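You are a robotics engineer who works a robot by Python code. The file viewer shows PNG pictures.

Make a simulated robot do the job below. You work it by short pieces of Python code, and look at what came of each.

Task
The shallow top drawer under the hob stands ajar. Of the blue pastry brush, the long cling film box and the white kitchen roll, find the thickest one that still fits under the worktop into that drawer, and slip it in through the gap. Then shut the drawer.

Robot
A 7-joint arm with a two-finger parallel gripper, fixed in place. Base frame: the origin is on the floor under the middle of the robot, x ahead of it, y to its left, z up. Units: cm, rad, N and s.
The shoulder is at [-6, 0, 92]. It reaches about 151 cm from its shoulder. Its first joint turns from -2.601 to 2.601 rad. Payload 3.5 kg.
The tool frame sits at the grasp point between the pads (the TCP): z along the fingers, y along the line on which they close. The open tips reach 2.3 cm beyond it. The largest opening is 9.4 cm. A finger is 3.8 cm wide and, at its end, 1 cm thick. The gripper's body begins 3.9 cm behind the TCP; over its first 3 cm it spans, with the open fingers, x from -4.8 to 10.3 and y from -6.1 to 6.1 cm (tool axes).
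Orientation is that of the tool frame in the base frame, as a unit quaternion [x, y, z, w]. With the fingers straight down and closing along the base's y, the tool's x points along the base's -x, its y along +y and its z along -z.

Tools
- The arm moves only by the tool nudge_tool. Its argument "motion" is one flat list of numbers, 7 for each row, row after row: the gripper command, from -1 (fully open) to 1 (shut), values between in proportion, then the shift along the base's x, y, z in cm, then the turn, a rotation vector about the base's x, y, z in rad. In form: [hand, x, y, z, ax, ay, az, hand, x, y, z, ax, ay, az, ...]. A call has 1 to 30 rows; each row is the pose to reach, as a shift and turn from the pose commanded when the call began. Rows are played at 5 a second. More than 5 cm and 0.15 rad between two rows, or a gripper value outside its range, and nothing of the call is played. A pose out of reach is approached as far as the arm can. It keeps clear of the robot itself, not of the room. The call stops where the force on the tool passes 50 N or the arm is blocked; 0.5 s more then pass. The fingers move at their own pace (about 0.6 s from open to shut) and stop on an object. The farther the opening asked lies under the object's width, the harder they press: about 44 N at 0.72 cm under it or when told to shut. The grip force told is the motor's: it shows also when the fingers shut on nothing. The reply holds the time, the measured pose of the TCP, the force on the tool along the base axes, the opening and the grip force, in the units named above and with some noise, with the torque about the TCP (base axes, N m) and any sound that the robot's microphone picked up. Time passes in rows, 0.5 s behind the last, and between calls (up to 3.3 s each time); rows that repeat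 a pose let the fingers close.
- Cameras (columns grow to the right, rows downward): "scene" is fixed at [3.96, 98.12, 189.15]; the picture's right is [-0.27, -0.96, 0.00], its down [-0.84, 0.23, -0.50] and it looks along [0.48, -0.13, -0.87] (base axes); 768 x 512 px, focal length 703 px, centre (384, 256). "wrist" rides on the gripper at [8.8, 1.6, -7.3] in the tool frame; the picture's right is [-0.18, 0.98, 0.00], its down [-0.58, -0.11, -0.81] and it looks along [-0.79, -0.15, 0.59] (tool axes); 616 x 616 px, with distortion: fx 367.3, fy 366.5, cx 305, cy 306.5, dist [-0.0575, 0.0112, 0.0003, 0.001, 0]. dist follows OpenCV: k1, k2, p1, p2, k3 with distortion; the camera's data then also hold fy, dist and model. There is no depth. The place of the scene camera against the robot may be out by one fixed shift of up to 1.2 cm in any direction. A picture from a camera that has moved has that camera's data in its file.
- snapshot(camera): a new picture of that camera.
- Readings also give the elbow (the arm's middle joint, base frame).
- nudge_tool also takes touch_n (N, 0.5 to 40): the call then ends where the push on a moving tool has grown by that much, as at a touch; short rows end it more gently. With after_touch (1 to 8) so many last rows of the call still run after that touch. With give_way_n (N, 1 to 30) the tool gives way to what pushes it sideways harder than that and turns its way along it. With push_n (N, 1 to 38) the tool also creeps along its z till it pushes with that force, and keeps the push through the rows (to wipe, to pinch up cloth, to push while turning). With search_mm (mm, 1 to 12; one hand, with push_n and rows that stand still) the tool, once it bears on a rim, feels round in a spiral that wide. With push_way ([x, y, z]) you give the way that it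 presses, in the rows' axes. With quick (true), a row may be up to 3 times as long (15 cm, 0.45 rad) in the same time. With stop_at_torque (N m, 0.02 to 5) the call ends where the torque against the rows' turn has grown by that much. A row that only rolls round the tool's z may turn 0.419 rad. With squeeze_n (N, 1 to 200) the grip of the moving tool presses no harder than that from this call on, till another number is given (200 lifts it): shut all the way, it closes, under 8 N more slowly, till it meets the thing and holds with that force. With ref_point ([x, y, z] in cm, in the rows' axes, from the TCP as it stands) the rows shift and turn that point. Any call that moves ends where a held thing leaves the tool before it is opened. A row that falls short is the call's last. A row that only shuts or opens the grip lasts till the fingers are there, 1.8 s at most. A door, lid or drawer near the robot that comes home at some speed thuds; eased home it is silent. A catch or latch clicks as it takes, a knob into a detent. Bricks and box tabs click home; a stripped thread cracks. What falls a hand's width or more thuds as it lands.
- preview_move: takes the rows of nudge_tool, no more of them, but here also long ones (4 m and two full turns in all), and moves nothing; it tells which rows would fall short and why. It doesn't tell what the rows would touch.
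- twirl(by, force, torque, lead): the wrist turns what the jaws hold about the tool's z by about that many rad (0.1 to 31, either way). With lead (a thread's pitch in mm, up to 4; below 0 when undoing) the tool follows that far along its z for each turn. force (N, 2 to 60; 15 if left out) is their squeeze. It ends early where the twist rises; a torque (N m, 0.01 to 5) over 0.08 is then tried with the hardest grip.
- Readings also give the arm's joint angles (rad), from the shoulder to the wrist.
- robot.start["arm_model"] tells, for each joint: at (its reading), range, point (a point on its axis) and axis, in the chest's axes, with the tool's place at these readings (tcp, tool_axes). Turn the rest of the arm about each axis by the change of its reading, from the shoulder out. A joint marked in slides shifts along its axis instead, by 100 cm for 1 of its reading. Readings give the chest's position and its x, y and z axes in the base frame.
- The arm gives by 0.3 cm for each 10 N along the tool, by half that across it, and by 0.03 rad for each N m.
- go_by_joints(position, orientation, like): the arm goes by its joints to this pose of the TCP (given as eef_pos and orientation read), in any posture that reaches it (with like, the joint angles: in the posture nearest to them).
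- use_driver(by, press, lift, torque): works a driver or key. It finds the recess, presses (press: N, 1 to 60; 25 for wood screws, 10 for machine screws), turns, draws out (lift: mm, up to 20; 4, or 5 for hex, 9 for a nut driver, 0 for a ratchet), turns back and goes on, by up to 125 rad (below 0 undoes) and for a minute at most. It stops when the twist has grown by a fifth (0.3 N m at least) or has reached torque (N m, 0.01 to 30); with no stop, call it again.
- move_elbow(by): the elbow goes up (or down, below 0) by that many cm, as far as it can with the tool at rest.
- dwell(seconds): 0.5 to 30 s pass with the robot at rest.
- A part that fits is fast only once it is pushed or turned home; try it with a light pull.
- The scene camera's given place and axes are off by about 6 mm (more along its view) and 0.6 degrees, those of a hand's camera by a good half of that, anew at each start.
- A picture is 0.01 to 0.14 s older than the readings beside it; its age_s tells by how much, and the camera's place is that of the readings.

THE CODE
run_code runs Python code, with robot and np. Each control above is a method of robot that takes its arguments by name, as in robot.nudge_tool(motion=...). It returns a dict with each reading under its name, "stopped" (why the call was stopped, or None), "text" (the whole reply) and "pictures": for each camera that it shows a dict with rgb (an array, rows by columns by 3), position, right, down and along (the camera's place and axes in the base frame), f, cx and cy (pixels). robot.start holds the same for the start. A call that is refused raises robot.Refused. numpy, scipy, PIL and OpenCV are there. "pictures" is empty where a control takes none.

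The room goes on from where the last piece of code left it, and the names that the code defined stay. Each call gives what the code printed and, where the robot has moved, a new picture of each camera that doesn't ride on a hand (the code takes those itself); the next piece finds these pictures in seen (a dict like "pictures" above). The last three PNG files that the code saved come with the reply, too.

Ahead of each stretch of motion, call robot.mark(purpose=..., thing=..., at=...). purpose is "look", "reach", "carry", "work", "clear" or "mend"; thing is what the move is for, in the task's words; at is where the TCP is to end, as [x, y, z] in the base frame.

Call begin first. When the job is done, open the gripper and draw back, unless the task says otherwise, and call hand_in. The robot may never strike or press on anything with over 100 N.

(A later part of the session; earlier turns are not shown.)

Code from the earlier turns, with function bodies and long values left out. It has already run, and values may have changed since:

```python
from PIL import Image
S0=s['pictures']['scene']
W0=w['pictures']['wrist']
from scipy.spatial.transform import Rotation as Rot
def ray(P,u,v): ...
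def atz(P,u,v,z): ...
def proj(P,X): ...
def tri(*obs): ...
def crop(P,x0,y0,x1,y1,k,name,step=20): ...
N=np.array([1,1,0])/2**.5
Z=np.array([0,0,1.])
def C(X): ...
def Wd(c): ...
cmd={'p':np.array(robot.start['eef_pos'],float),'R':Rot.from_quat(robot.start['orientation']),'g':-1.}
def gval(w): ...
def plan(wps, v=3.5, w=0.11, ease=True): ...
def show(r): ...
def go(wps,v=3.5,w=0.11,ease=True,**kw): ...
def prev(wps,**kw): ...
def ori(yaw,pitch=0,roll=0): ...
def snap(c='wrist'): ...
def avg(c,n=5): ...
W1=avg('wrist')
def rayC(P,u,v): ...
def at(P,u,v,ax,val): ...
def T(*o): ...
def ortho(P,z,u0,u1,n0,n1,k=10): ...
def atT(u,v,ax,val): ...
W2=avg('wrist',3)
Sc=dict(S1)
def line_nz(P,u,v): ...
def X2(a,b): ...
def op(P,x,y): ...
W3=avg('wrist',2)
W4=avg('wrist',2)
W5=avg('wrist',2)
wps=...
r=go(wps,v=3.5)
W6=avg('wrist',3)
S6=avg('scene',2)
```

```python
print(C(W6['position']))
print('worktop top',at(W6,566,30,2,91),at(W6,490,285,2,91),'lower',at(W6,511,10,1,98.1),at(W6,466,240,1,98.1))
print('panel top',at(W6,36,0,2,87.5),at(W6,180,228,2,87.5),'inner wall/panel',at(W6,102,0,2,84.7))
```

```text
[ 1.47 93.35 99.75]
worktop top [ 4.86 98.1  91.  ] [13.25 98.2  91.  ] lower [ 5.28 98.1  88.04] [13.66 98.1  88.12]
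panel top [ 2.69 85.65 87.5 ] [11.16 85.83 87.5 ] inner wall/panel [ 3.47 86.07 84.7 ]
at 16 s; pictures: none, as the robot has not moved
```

```python
zs=[91.5,90,88,86,84,83,82.4,82.1,81.85,81.65,81.45,81.25,81.05,80.85,80.65]
rows=[]
for i,z in enumerate(zs):
    rows+= [1.]+list(map(float,Wd([10,min(92.1,91.9+.08*(i+1)),z])-cmd['p']))+[0,0,0]
r=robot.nudge_tool(motion=rows,touch_n=3);print(r['text']);show(r)
cmd['p']=np.array(r['eef_pos'],float)
W7=avg('wrist',2);S7=avg('scene',2); Image.fromarray(W7['rgb']).resize((1232,1232),Image.LANCZOS).save('w7.png')
crop(S7,380,50,620,300,5,'a.png')
```

```text
t: 22.0
eef_pos: [72.07, 57.83, 81.25]
orientation: [0.386, 0.923, -0.001, 0.001]
wrist_force: [-0.3, -0.5, -2.1]
ft_torque: [0.02, -0.02, 0.05]
grip_width: 4.78
grip_force: 21.8
joint angles: [-0.637, 1.639, 0.187, 0.248, -0.002, -1.641, 1.428]
elbow: [64.03, 51.81, 97.82]
joints allow a turn about the tool's z of: [1.571, -4.363]
chest position: [-6.16, 0.03, 91.94]
chest axes: [[1.0, 0.0, 0.0002], [0.0, 1.0, -0.0012], [-0.0002, 0.0012, 1.0]]
stopped in row 15: the force on the tool changed by as much as was asked; the commanded pose now lies on the row's line, as far along as the tool got
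stop stopped in row 15: the force on the tool changed by as much as was asked; the commanded pose now lies on the row's line, as far along as the tool got C [10.07 91.85 81.25] F [-0.3, -0.5, -2.1] T [0.02, -0.02, 0.05] w 4.78 21.8 q [-0.637, 1.639, 0.187, 0.248, -0.002, -1.641, 1.428]
at 22 s; pictures: scene, w7.png, a.png
```

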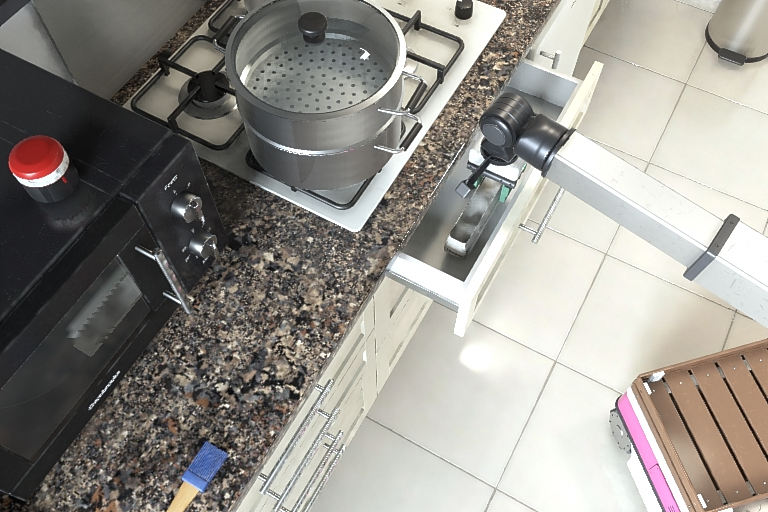

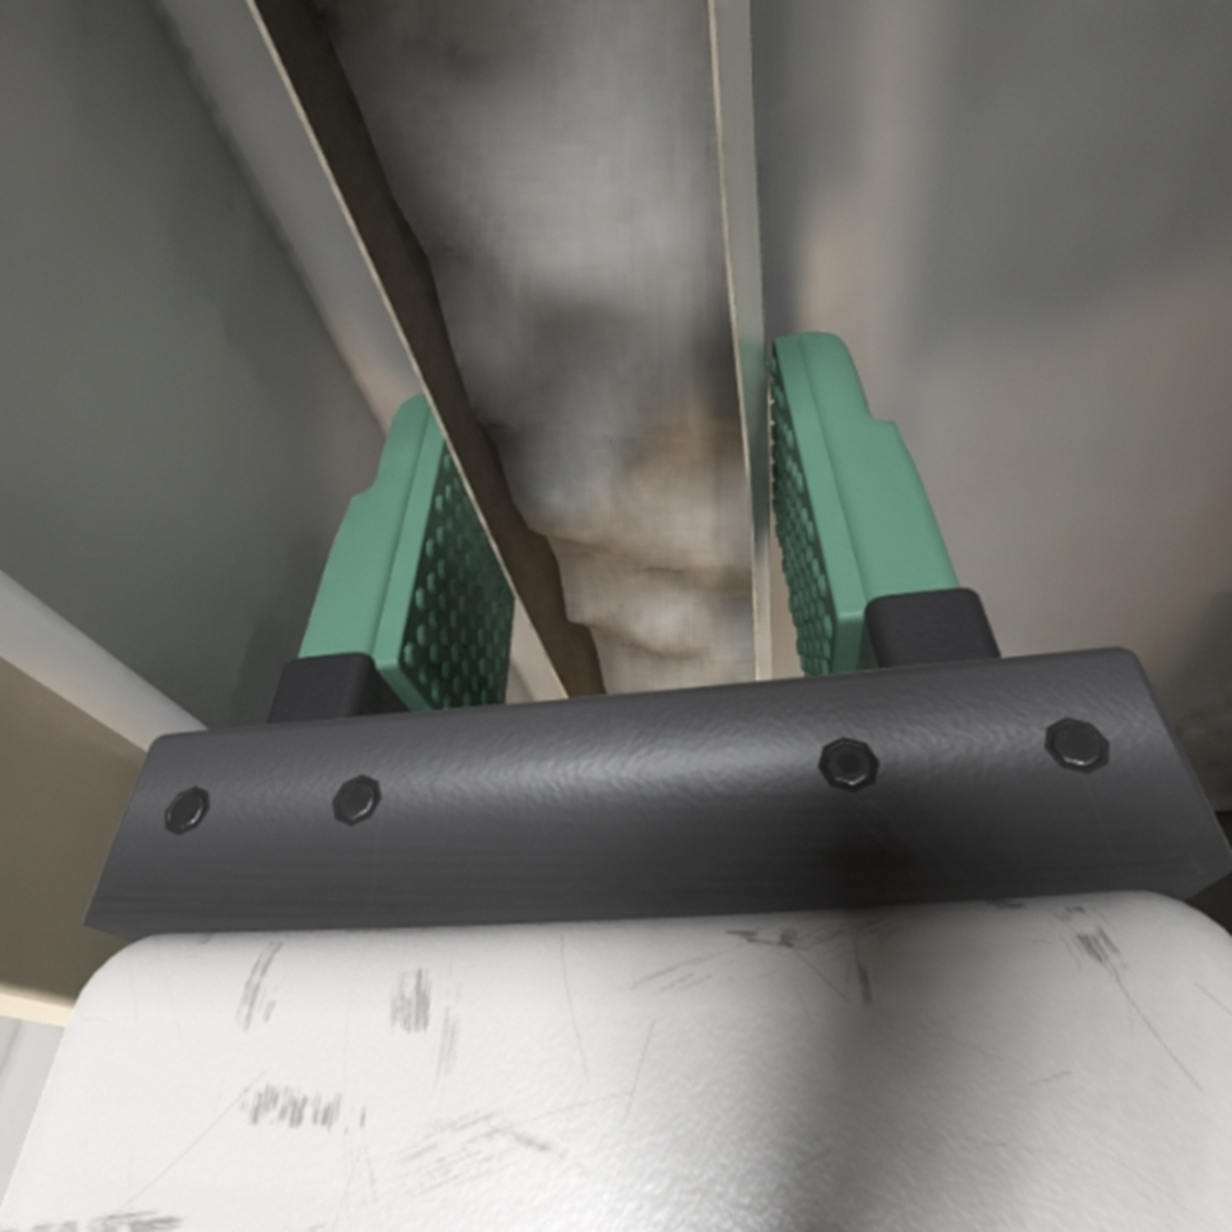

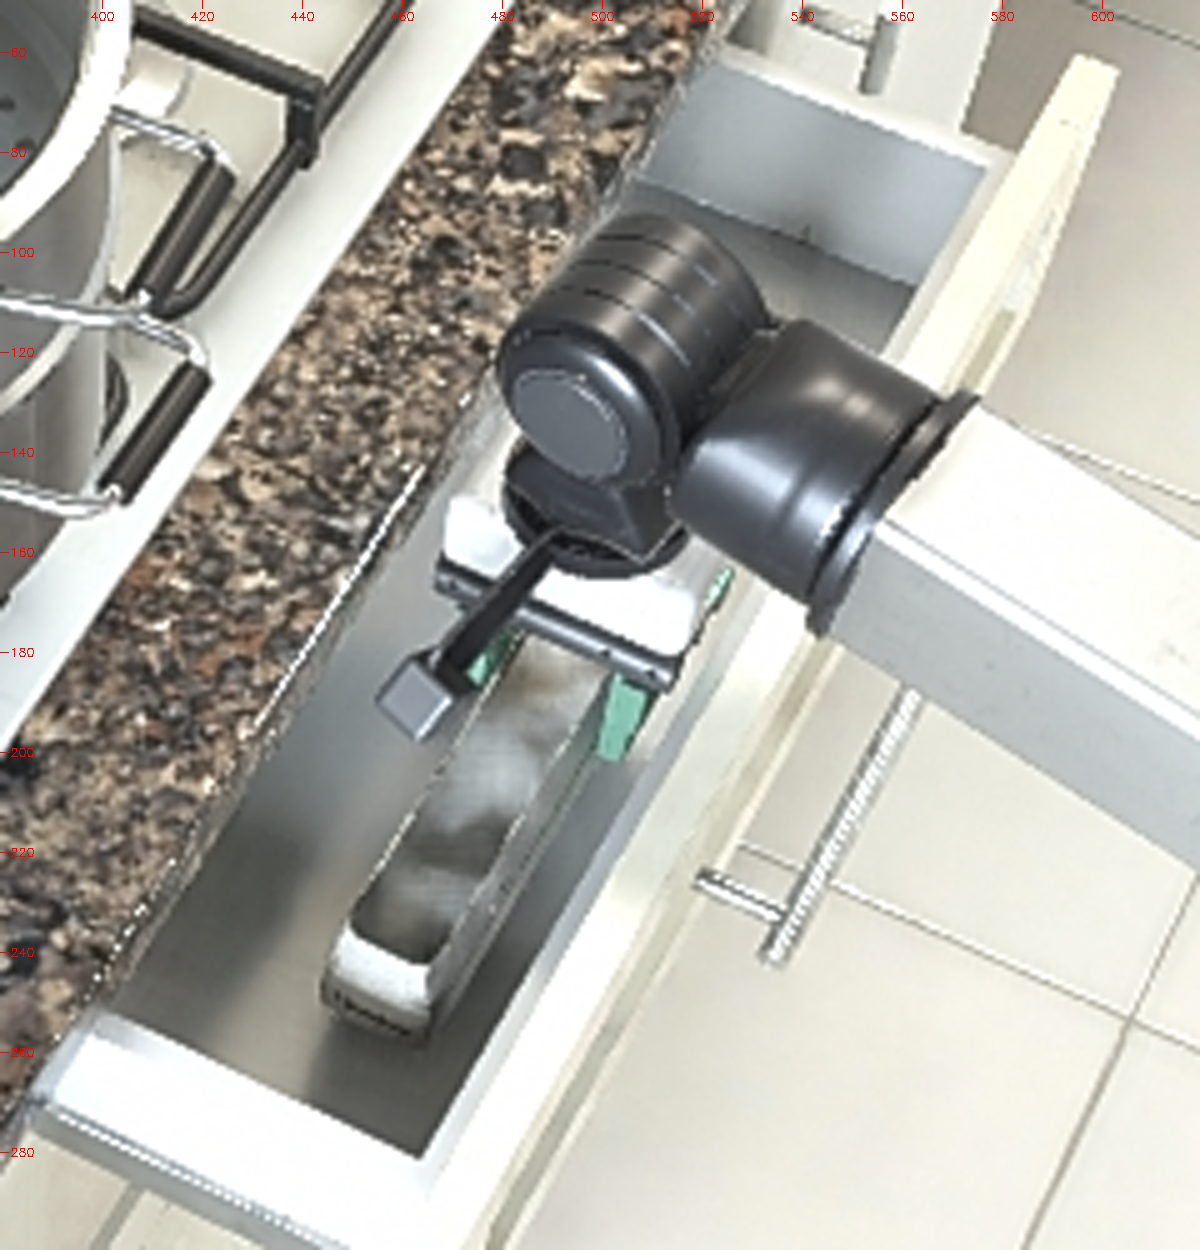

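```python
robot.mark(purpose='clear',thing='long cling film box',at=list(map(float,Wd([10.1,91.6,91.5]))))
g=gval(5.75)
r=robot.nudge_tool(motion=[g,0,0,0,0,0,0]);cmd['g']=g;show(r);print(r['text'])
W8=avg('wrist',2); Image.fromarray(np.hstack([W7['rgb'],W8['rgb']])).save('w8.png')
print('door plane',at(Sc,373,298,0,-18.9),at(Sc,374.5,330,0,-18.9),at(Sc,378,393,0,-18.9))
print('handle',X2((W0,140,50),(Sc,556,200)),X2((W1,122,70),(Sc,556,200)), 'post',at(Sc,519,225,1,84.0),at(Sc,553,163,1,84.0))
```

```text
stop None C [10.13 91.87 81.22] F [0.1, -0.1, -0.9] T [0.01, -0.01, -0.01] w 5.79 0.0 q [-0.637, 1.639, 0.187, 0.248, -0.002, -1.641, 1.428]
t: 22.5
eef_pos: [72.12, 57.8, 81.22]
orientation: [0.386, 0.923, -0.002, 0.001]
wrist_force: [0.1, -0.1, -0.9]
mean force: [-0.34, 0.26, -0.24]
ft_torque: [0.01, -0.01, -0.01]
grip_width: 5.79
grip_force: 0.0
joint angles: [-0.637, 1.639, 0.187, 0.248, -0.002, -1.641, 1.428]
elbow: [64.22, 51.89, 98.05]
joints allow a turn about the tool's z of: [1.571, -4.363]
chest position: [-6.16, 0.03, 91.94]
chest axes: [[1.0, 0.0, 0.0002], [0.0, 1.0, -0.0012], [-0.0002, 0.0012, 1.0]]
door plane [-18.9  101.58  73.56] [-18.9  101.46  59.24] [-18.9  100.97  21.35]
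handle [80.18 79.89] [80.2  79.65] post [ 4.62 84.   79.7 ] [20.74 84.   79.91]
at 23 s; pictures: scene, w8.png
```

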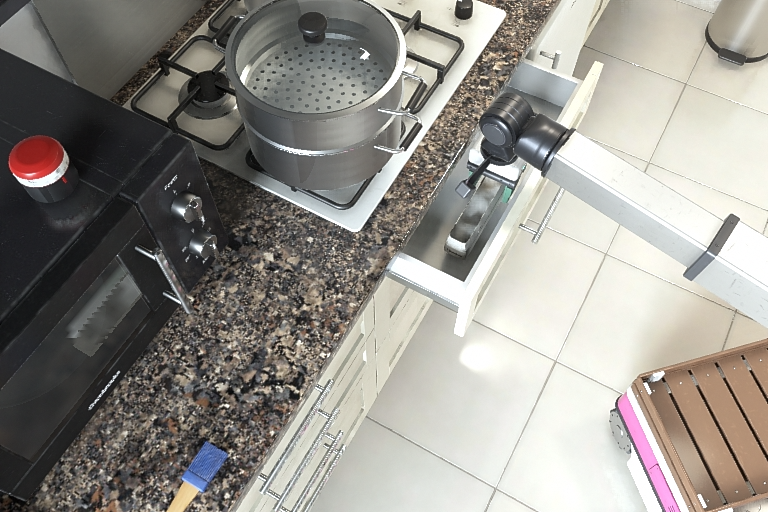

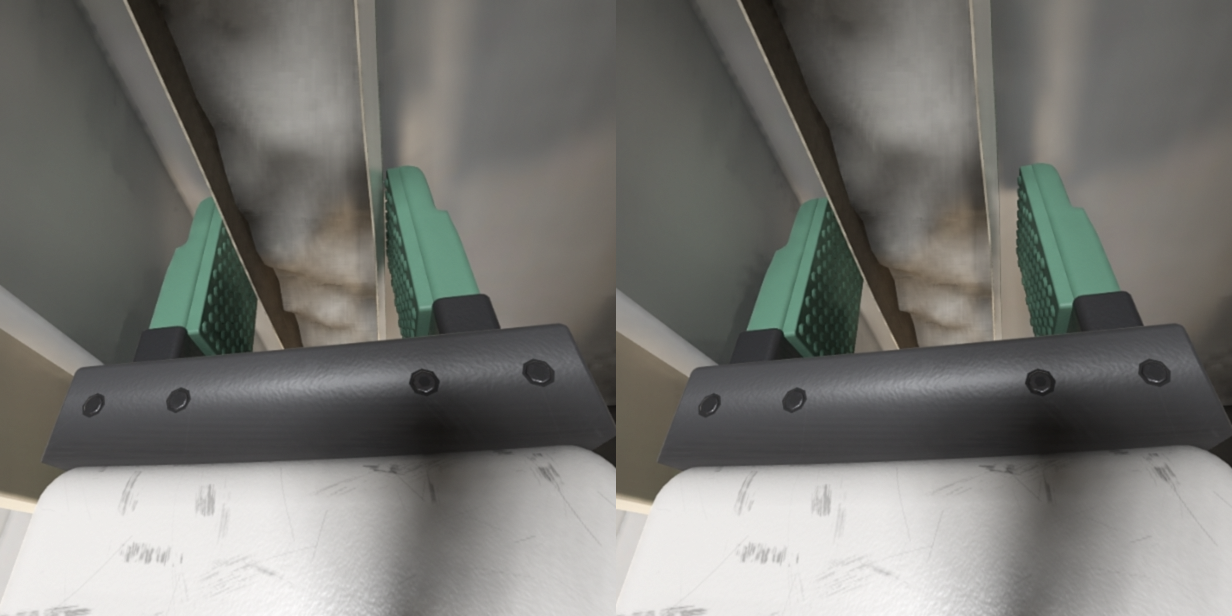

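```python
wps=[(Wd([10.1,91.75,87.5]),ori(-45.1),g),(Wd([10.2,90.8,91.8]),ori(-45.1,0,5),gval(5.4)),(Wd([10.8,85,93.5]),ori(-45,0,22),gval(4.4)),(Wd([11.5,77.3,89.8]),ori(-45,0,45),gval(3.4)),(Wd([11.9,75.2,83.5]),ori(-45,0,60),gval(3.4))]
prev(wps,v=3)
robot.mark(purpose='reach',thing='handle of the top drawer',at=list(map(float,Wd([11.9,79.3,81]))))
r=go(wps,v=3)
W9=avg('wrist',3);S9=avg('scene',2); Image.fromarray(W9['rgb']).resize((1232,1232),Image.LANCZOS).save('w9.png')
crop(S9,380,50,620,300,5,'a.png')
print(C(W9['position']))
```

```text
15 every row is in reach
stop None C [11.75 75.5  83.42] F [-0.4, -0.1, 0.0] T [0.02, -0.02, 0.0] w 3.38 0.0 q [-0.541, 1.573, 0.035, 0.091, 0.396, -0.574, 1.108]
[ 3.1  69.81 88.53]
at 27 s; pictures: scene, w9.png, a.png
```

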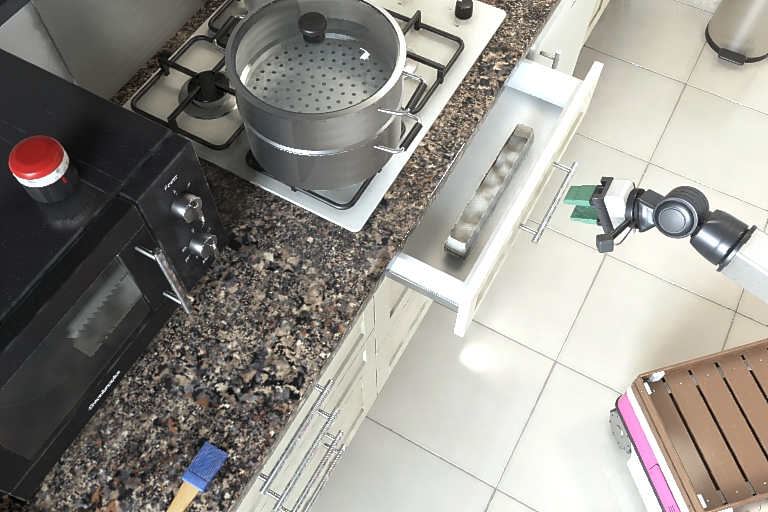

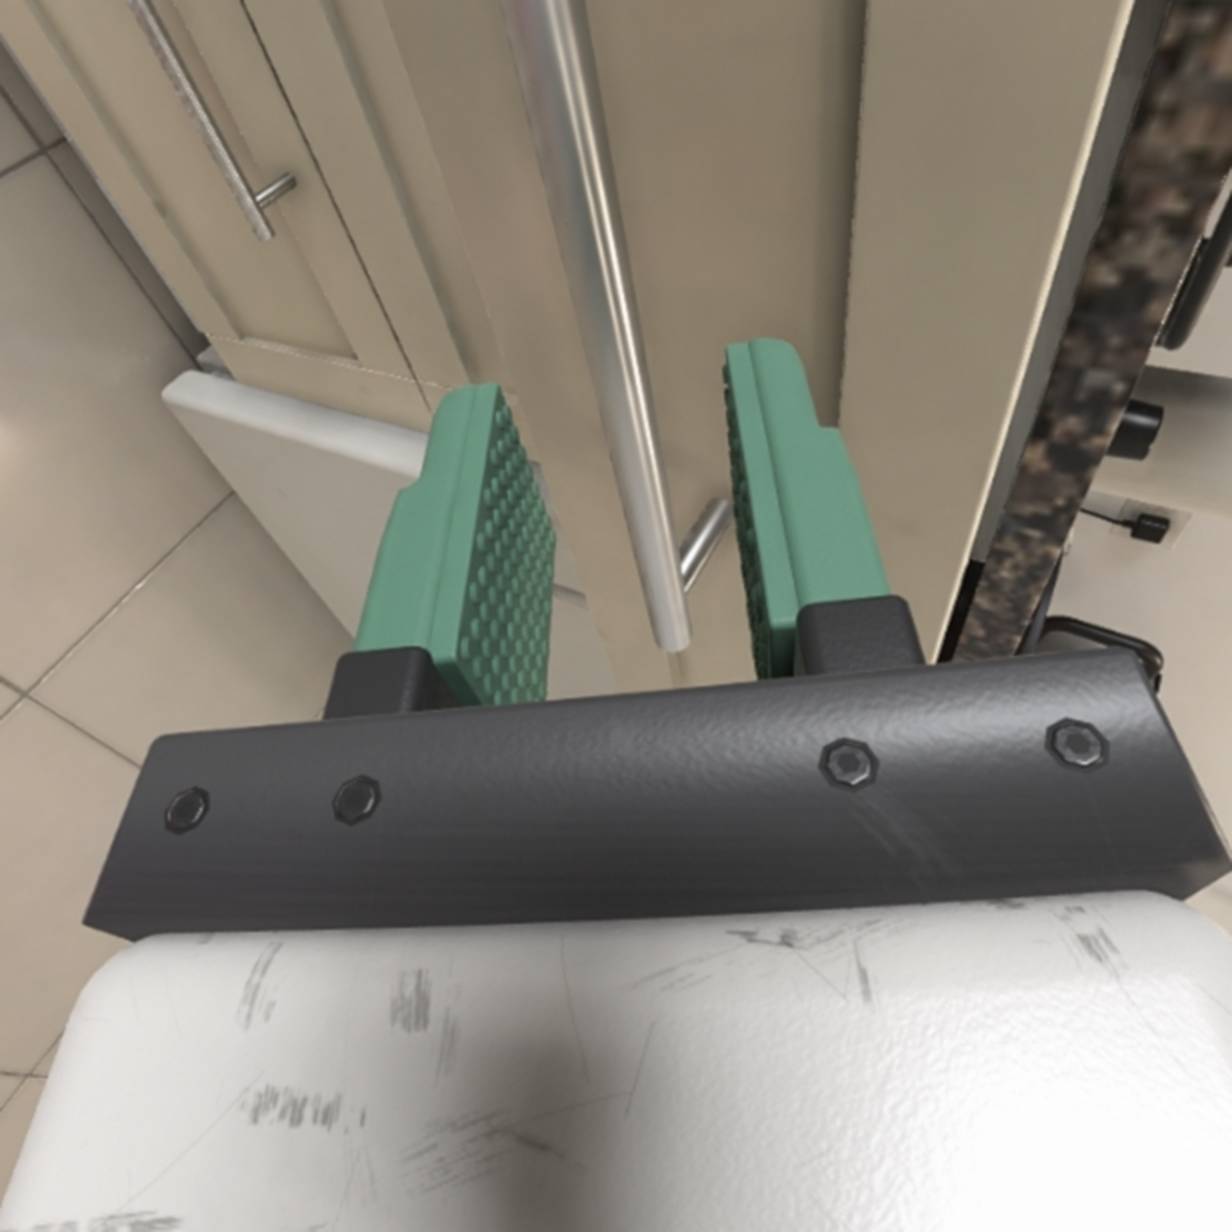

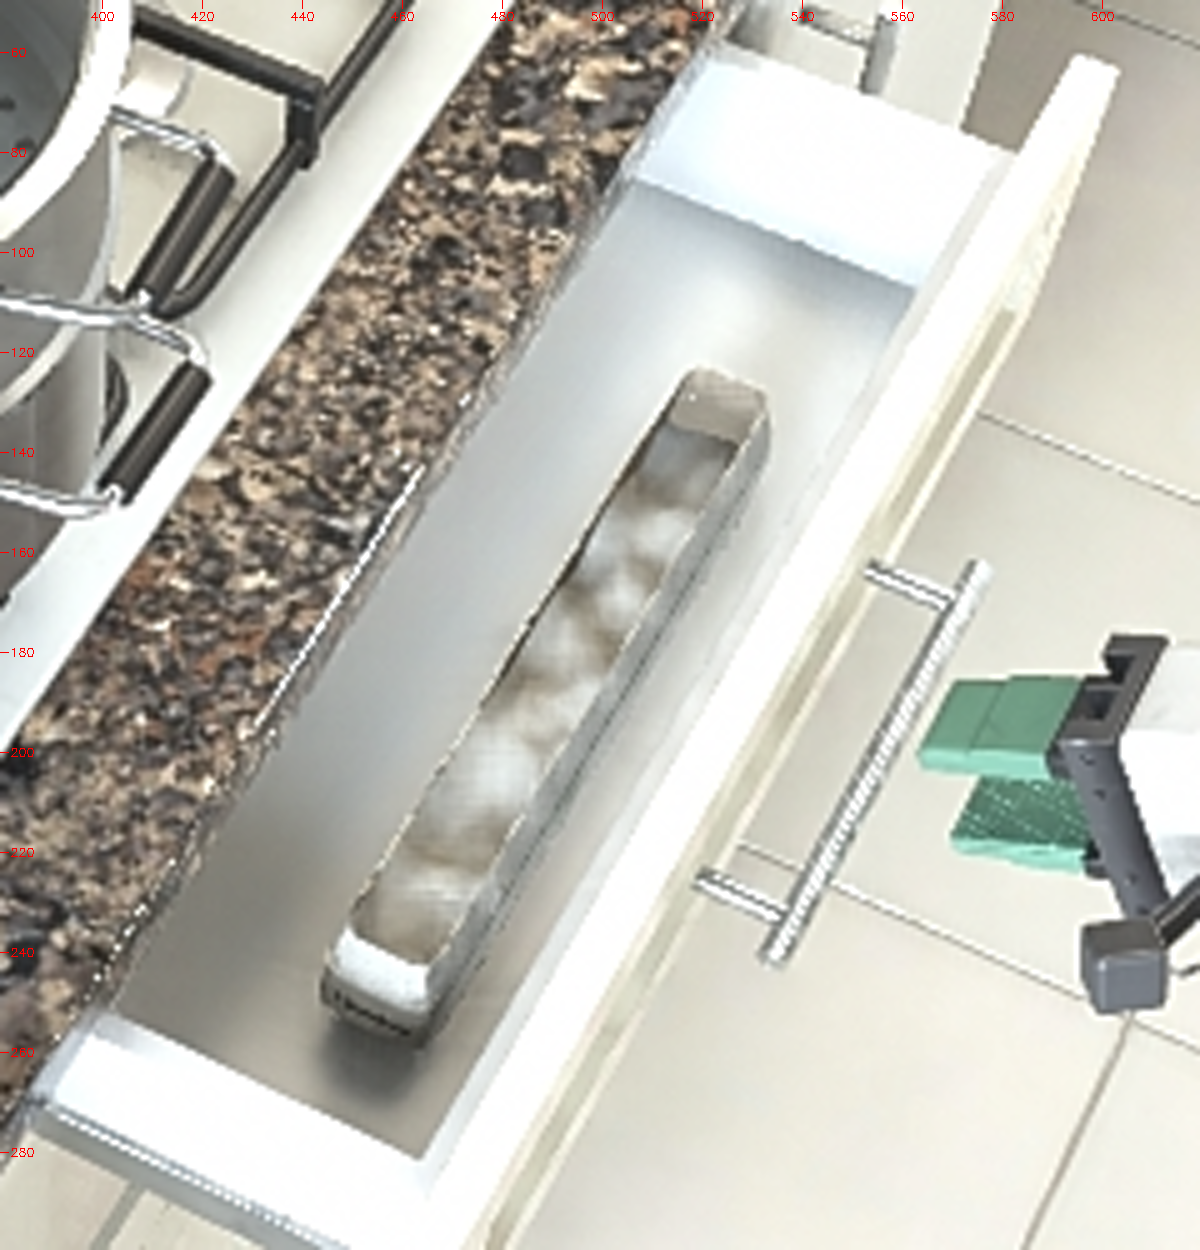

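```python
print(X2((W9,316,200),(W0,140,50)),X2((W9,273,4),(Sc,556,200)),T((W9,337.5,322),(W0,118.5,122),(W1,128,129.5)))
print('front top',X2((W9,528,130),(W0,195,0)))
print('bar in tool',Rot.from_quat(r['orientation']).inv().apply(Wd([11.9,*X2((W9,316,200),(W0,140,50))])-r['eef_pos']))
```

```text
[80.33 80.92] [80.1  80.95] (array([21.58, 80.15, 80.83]), [0.41, 0.23, 0.19])
front top [83.86 87.99]
bar in tool [-0.15  0.26  5.44]
at 27 s; pictures: none, as the robot has not moved
```

```python
r=go([(cmd['p']+cmd['R'].apply([0,.1,4.6]),cmd['R'],gval(2.8))],v=1.8)
r=robot.nudge_tool(motion=[1,0,0,0,0,0,0],squeeze_n=28);cmd['g']=1.;show(r)
W10=avg('wrist',2); Image.fromarray(W10['rgb']).save('w10.png')
```

```text
stop None C [11.84 79.34 81.24] F [-0.8, 0.3, 0.7] T [-0.02, -0.02, 0.05] w 2.87 0.1 q [-0.555, 1.541, 0.056, 0.112, 0.394, -0.541, 1.108]
stop None C [11.87 79.25 80.89] F [1.9, -2.7, -6.3] T [-0.08, 0.18, -0.02] w 1.18 27.9 q [-0.553, 1.539, 0.056, 0.112, 0.393, -0.55, 1.112]
at 30 s; pictures: scene, w10.png
```

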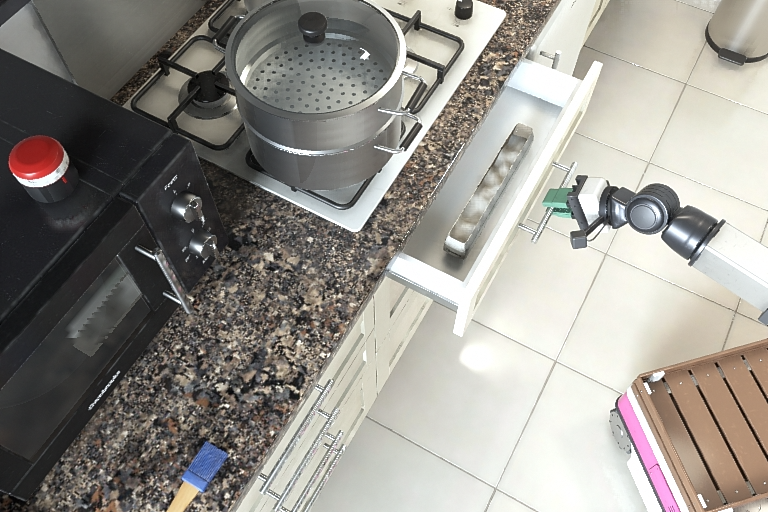

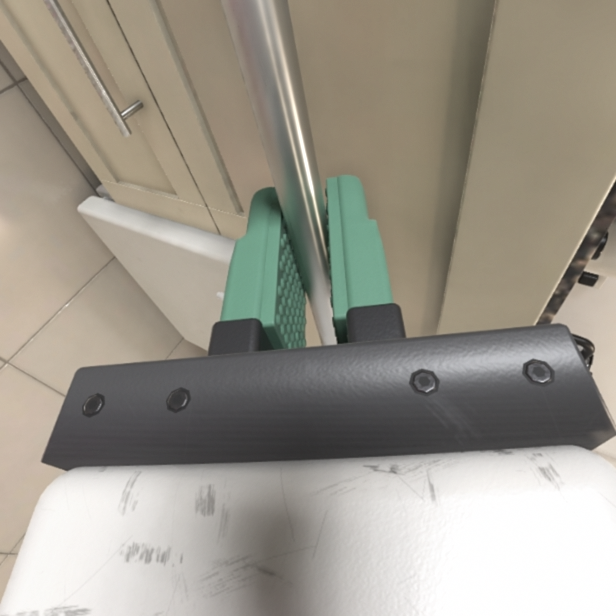

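```python
robot.mark(purpose='work',thing='top drawer under the hob',at=list(map(float,cmd['p']+17.3*N)))
ds=[.4,1.4,3.4,6.4,9.4,12.4,14.4,15.2,15.55,15.85,16.1,16.35,16.6,16.85,17.1,17.35,17.6,17.85,18.1,18.35,18.6]
rows=[]
for d in ds: rows+=[1.]+list(map(float,d*N-min(.3,d*.4)*Z))+[0,0,0]
r=robot.nudge_tool(motion=rows,touch_n=15);print(r['text']);show(r)
cmd['p']=np.array(r['eef_pos'],float)
W11=avg('wrist',2);S11=avg('scene',2); Image.fromarray(W11['rgb']).resize((1232,1232),Image.LANCZOS).save('w11.png')
crop(S11,340,20,620,330,4,'a.png')
```

```text
t: 39.1
eef_pos: [77.26, 60.29, 80.99]
orientation: [0.333, 0.803, 0.457, 0.189]
wrist_force: [0.4, -3.5, 0.7]
ft_torque: [-0.04, 0.05, -0.06]
grip_width: 1.18
grip_force: 27.7
joint angles: [-0.6, 1.546, 0.145, 0.197, 0.314, -0.539, 1.204]
elbow: [58.35, 44.35, 89.94]
joints allow a turn about the tool's z of: [1.745, -4.189]
chest position: [-6.15, 0.01, 91.94]
chest axes: [[1.0, 0.0, 0.0003], [0.0, 1.0, -0.0009], [-0.0003, 0.0009, 1.0]]
heard: click
stopped in row 21: the force on the tool changed by as much as was asked; the commanded pose now lies on the row's line, as far along as the tool got
stop stopped in row 21: the force on the tool changed by as much as was asked; the commanded pose now lies on the row's line, as far along as the tool got C [12.   97.26 80.99] F [0.4, -3.5, 0.7] T [-0.04, 0.05, -0.06] w 1.18 27.7 q [-0.6, 1.546, 0.145, 0.197, 0.314, -0.539, 1.204]
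at 39 s; pictures: scene, w11.png, a.png
```

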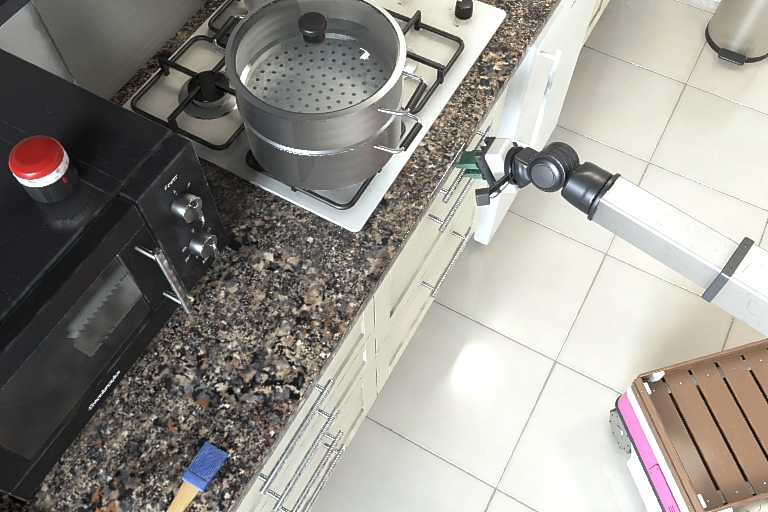

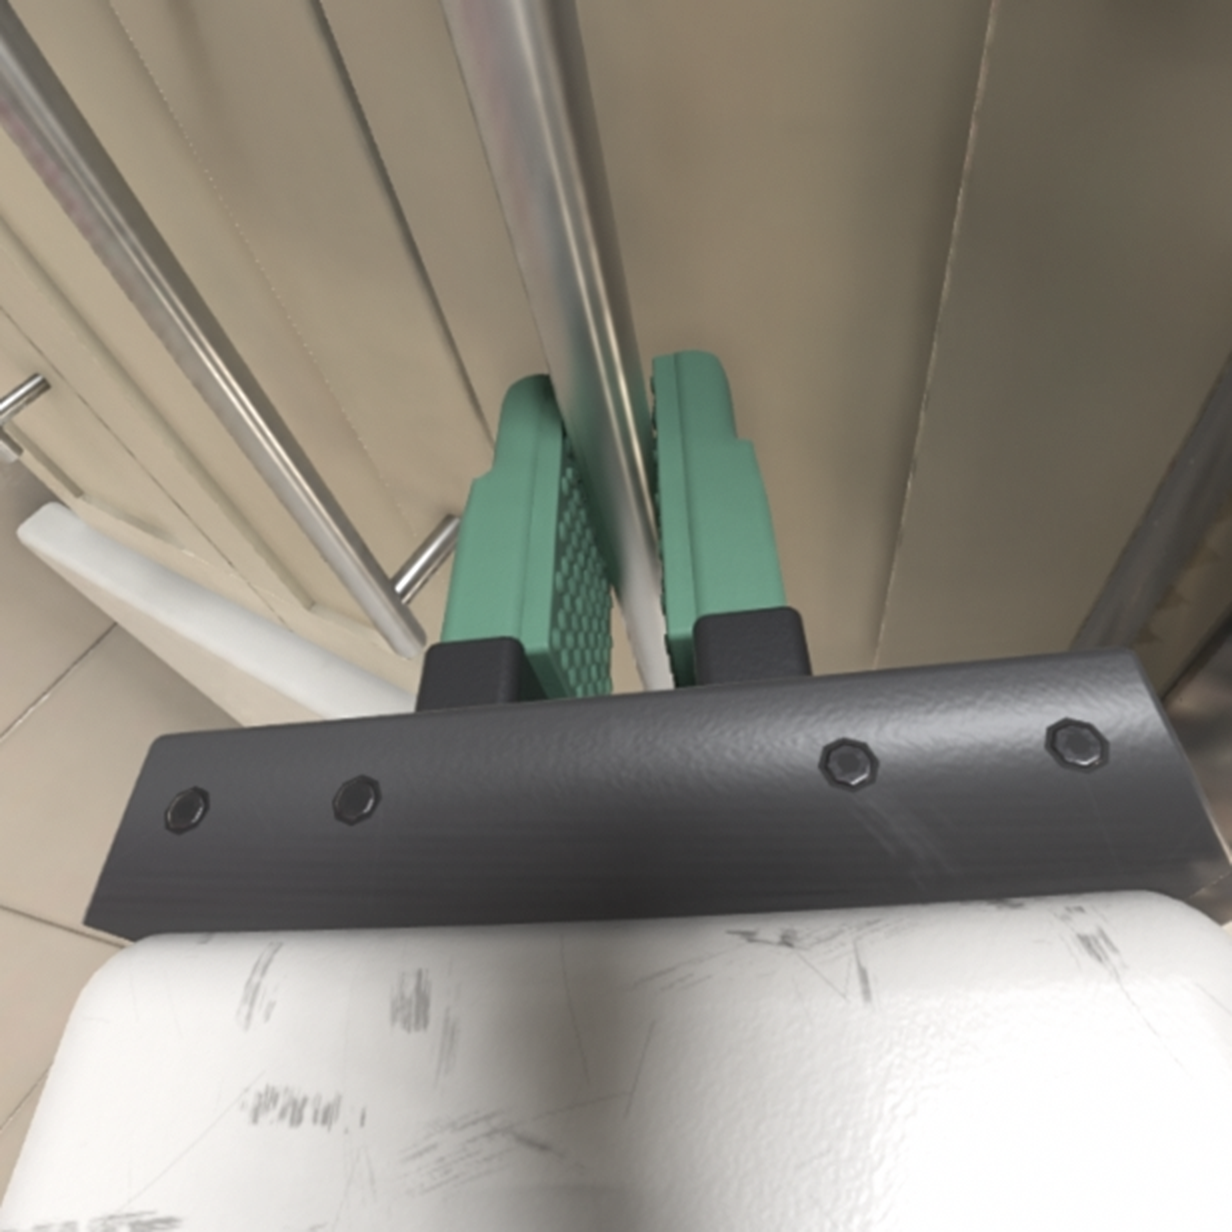

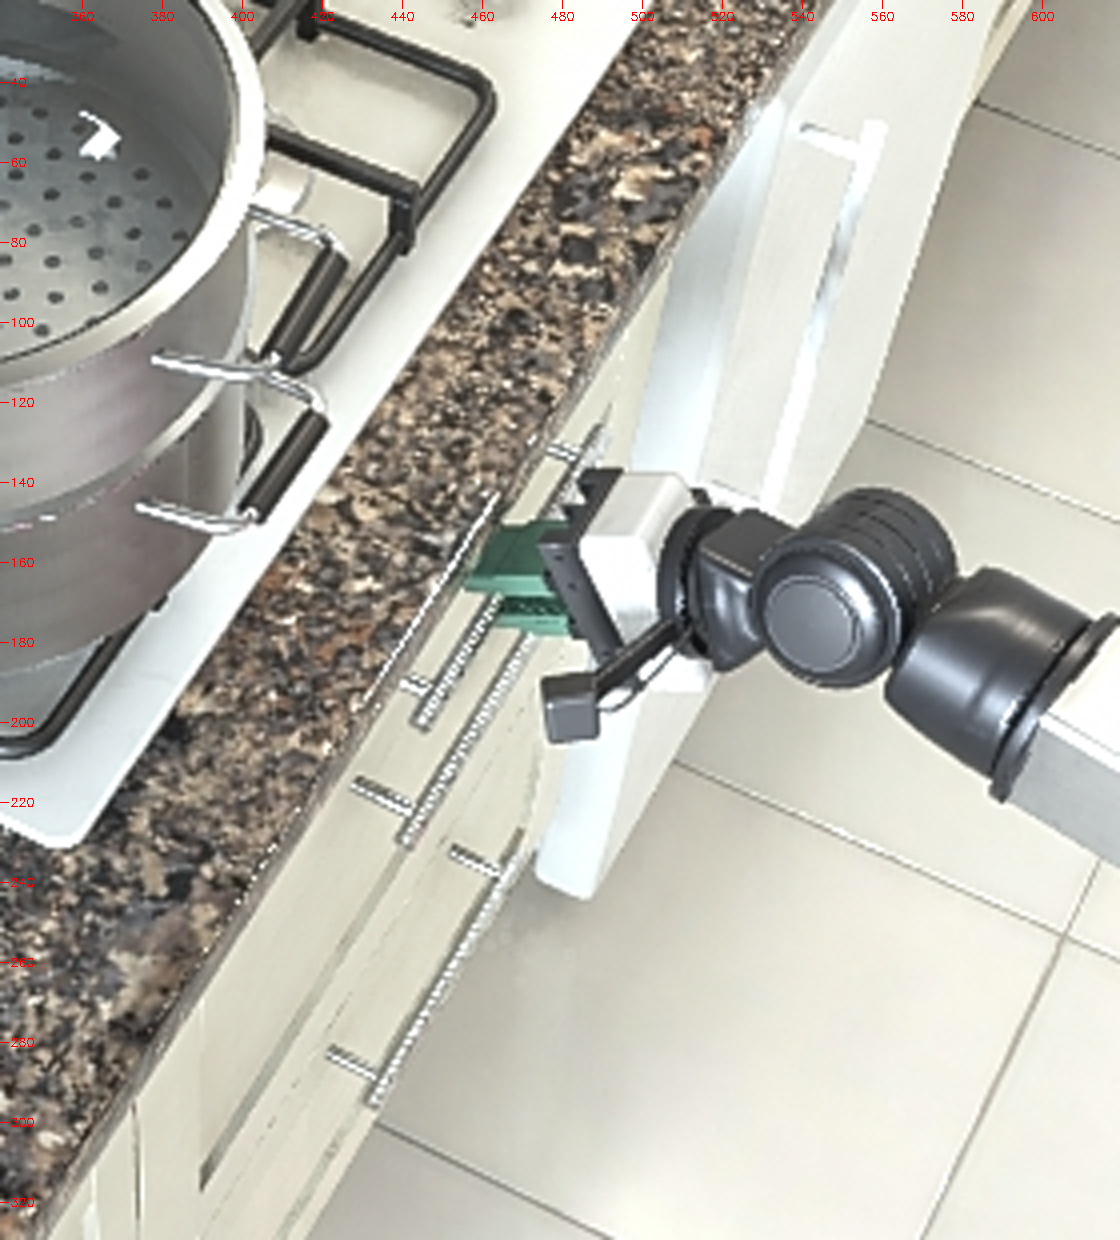

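```python
tz=cmd['R'].apply([0,0,1]); end=cmd['p']-16*tz
robot.mark(purpose='clear',thing='handle of the top drawer',at=list(map(float,end)))
rows=[]
for w_,d in ((3,0),(3,.6),(3,2),(3.2,4.5),(5,7.5),(7.5,10.5),(9.4,13.2),(9.4,15.1),(9.4,16)):
    rows+=[gval(w_)]+list(map(float,-d*tz))+[0,0,0]
r=robot.nudge_tool(motion=rows);print(r['text']);cmd.update(p=end,g=-1.)
W12=avg('wrist',2);S12=avg('scene',3); Image.fromarray(W12['rgb']).resize((1232,1232),Image.LANCZOS).save('w12.png')
Image.fromarray(np.clip(np.abs(S12['rgb'].astype(int)-S0['rgb'])*3,0,255).astype('u1')).save('d.png')
crop(S12,340,20,620,330,4,'a.png')
```

```text
t: 42.2
eef_pos: [67.4, 50.62, 88.92]
orientation: [0.332, 0.8, 0.461, 0.19]
wrist_force: [0.5, -0.5, 0.1]
ft_torque: [0.02, -0.02, -0.02]
grip_width: 9.38
grip_force: 0.0
joint angles: [-0.565, 1.646, 0.079, 0.129, 0.325, -0.637, 1.199]
elbow: [48.47, 34.91, 96.9]
joints allow a turn about the tool's z of: [1.745, -4.189]
chest position: [-6.17, 0.0, 91.94]
chest axes: [[1.0, 0.0, 0.0003], [0.0, 1.0, -0.0009], [-0.0003, 0.0009, 1.0]]
at 42 s; pictures: scene, w12.png, d.png, a.png
```

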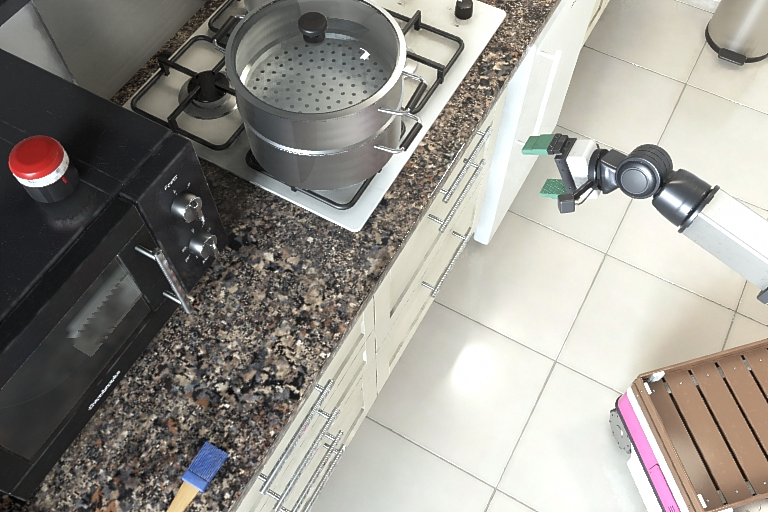

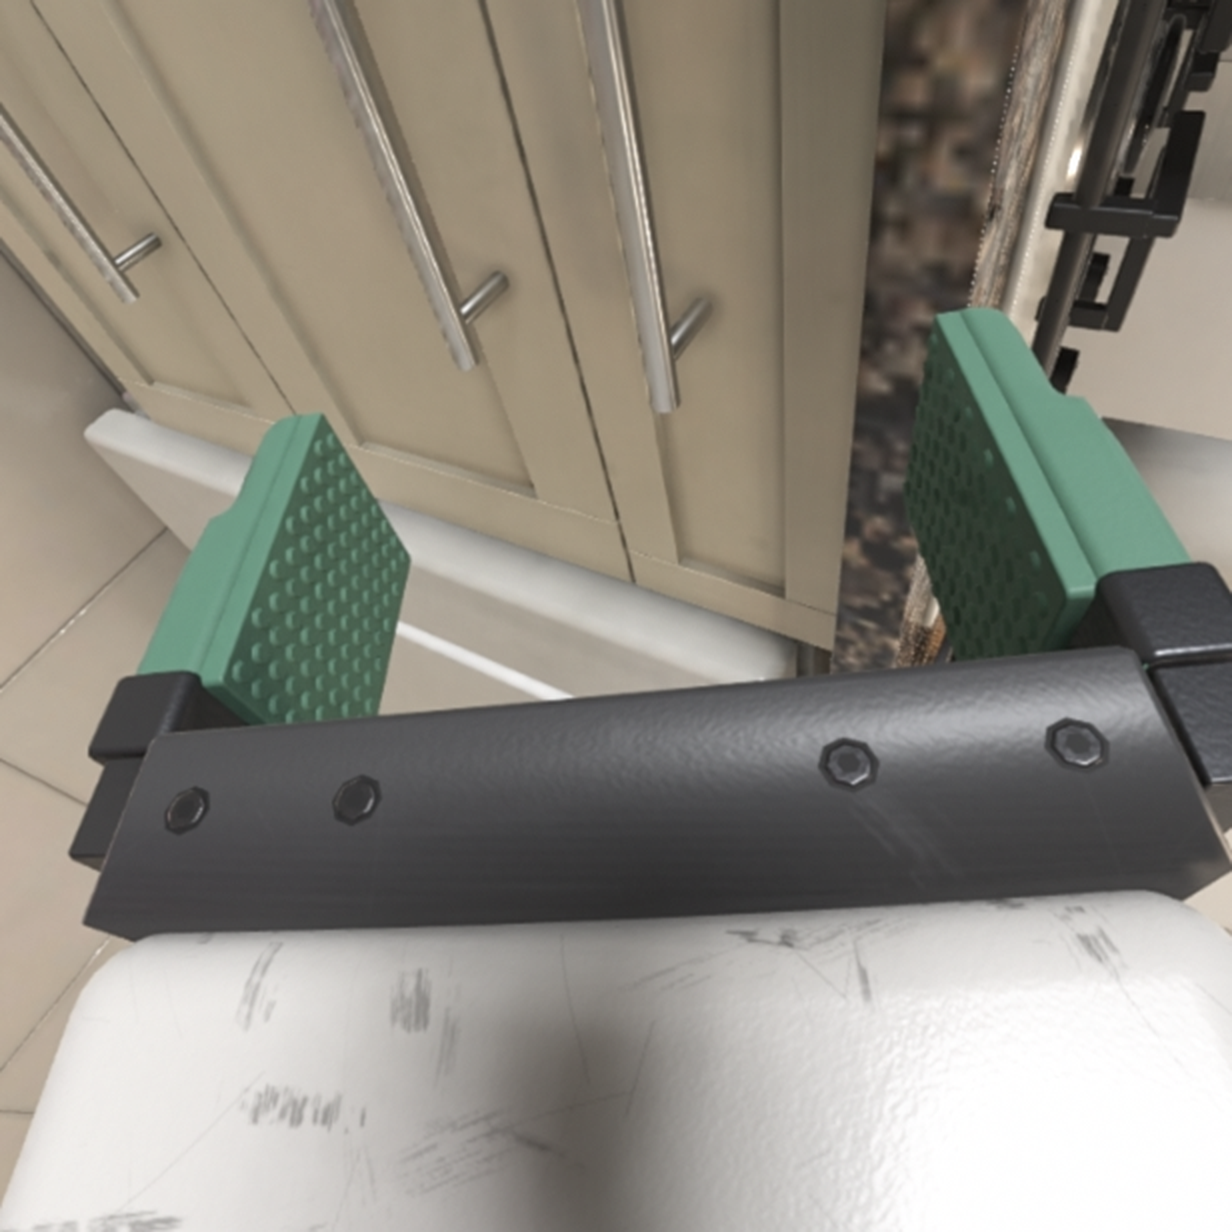

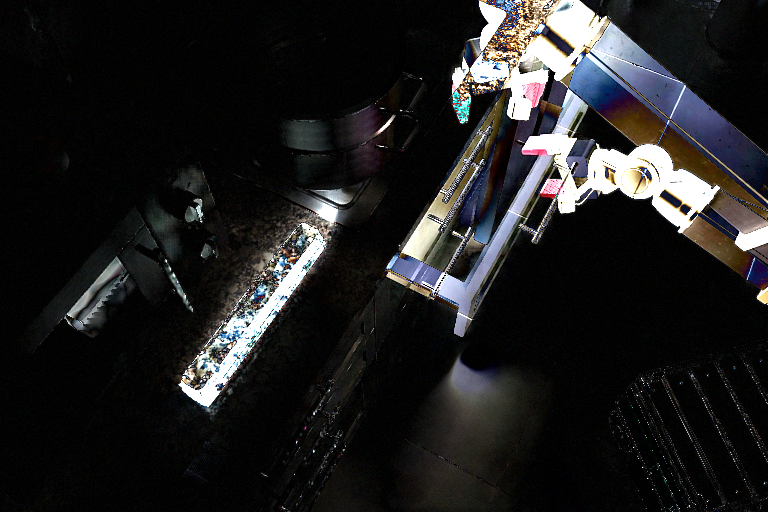

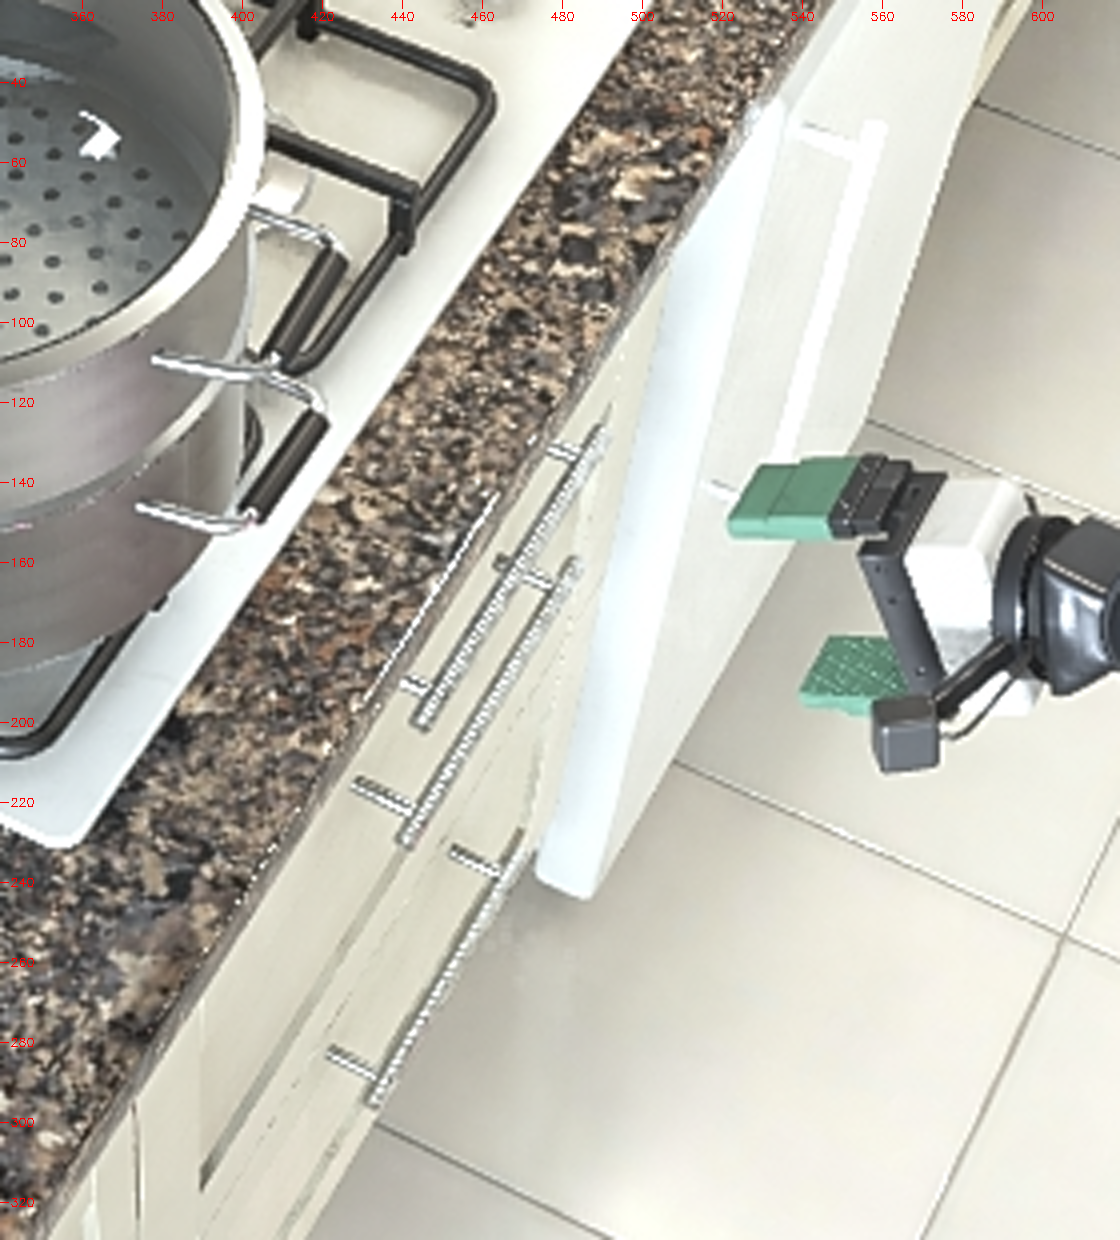

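Request:
hand_in()

```text
Handed in.
```

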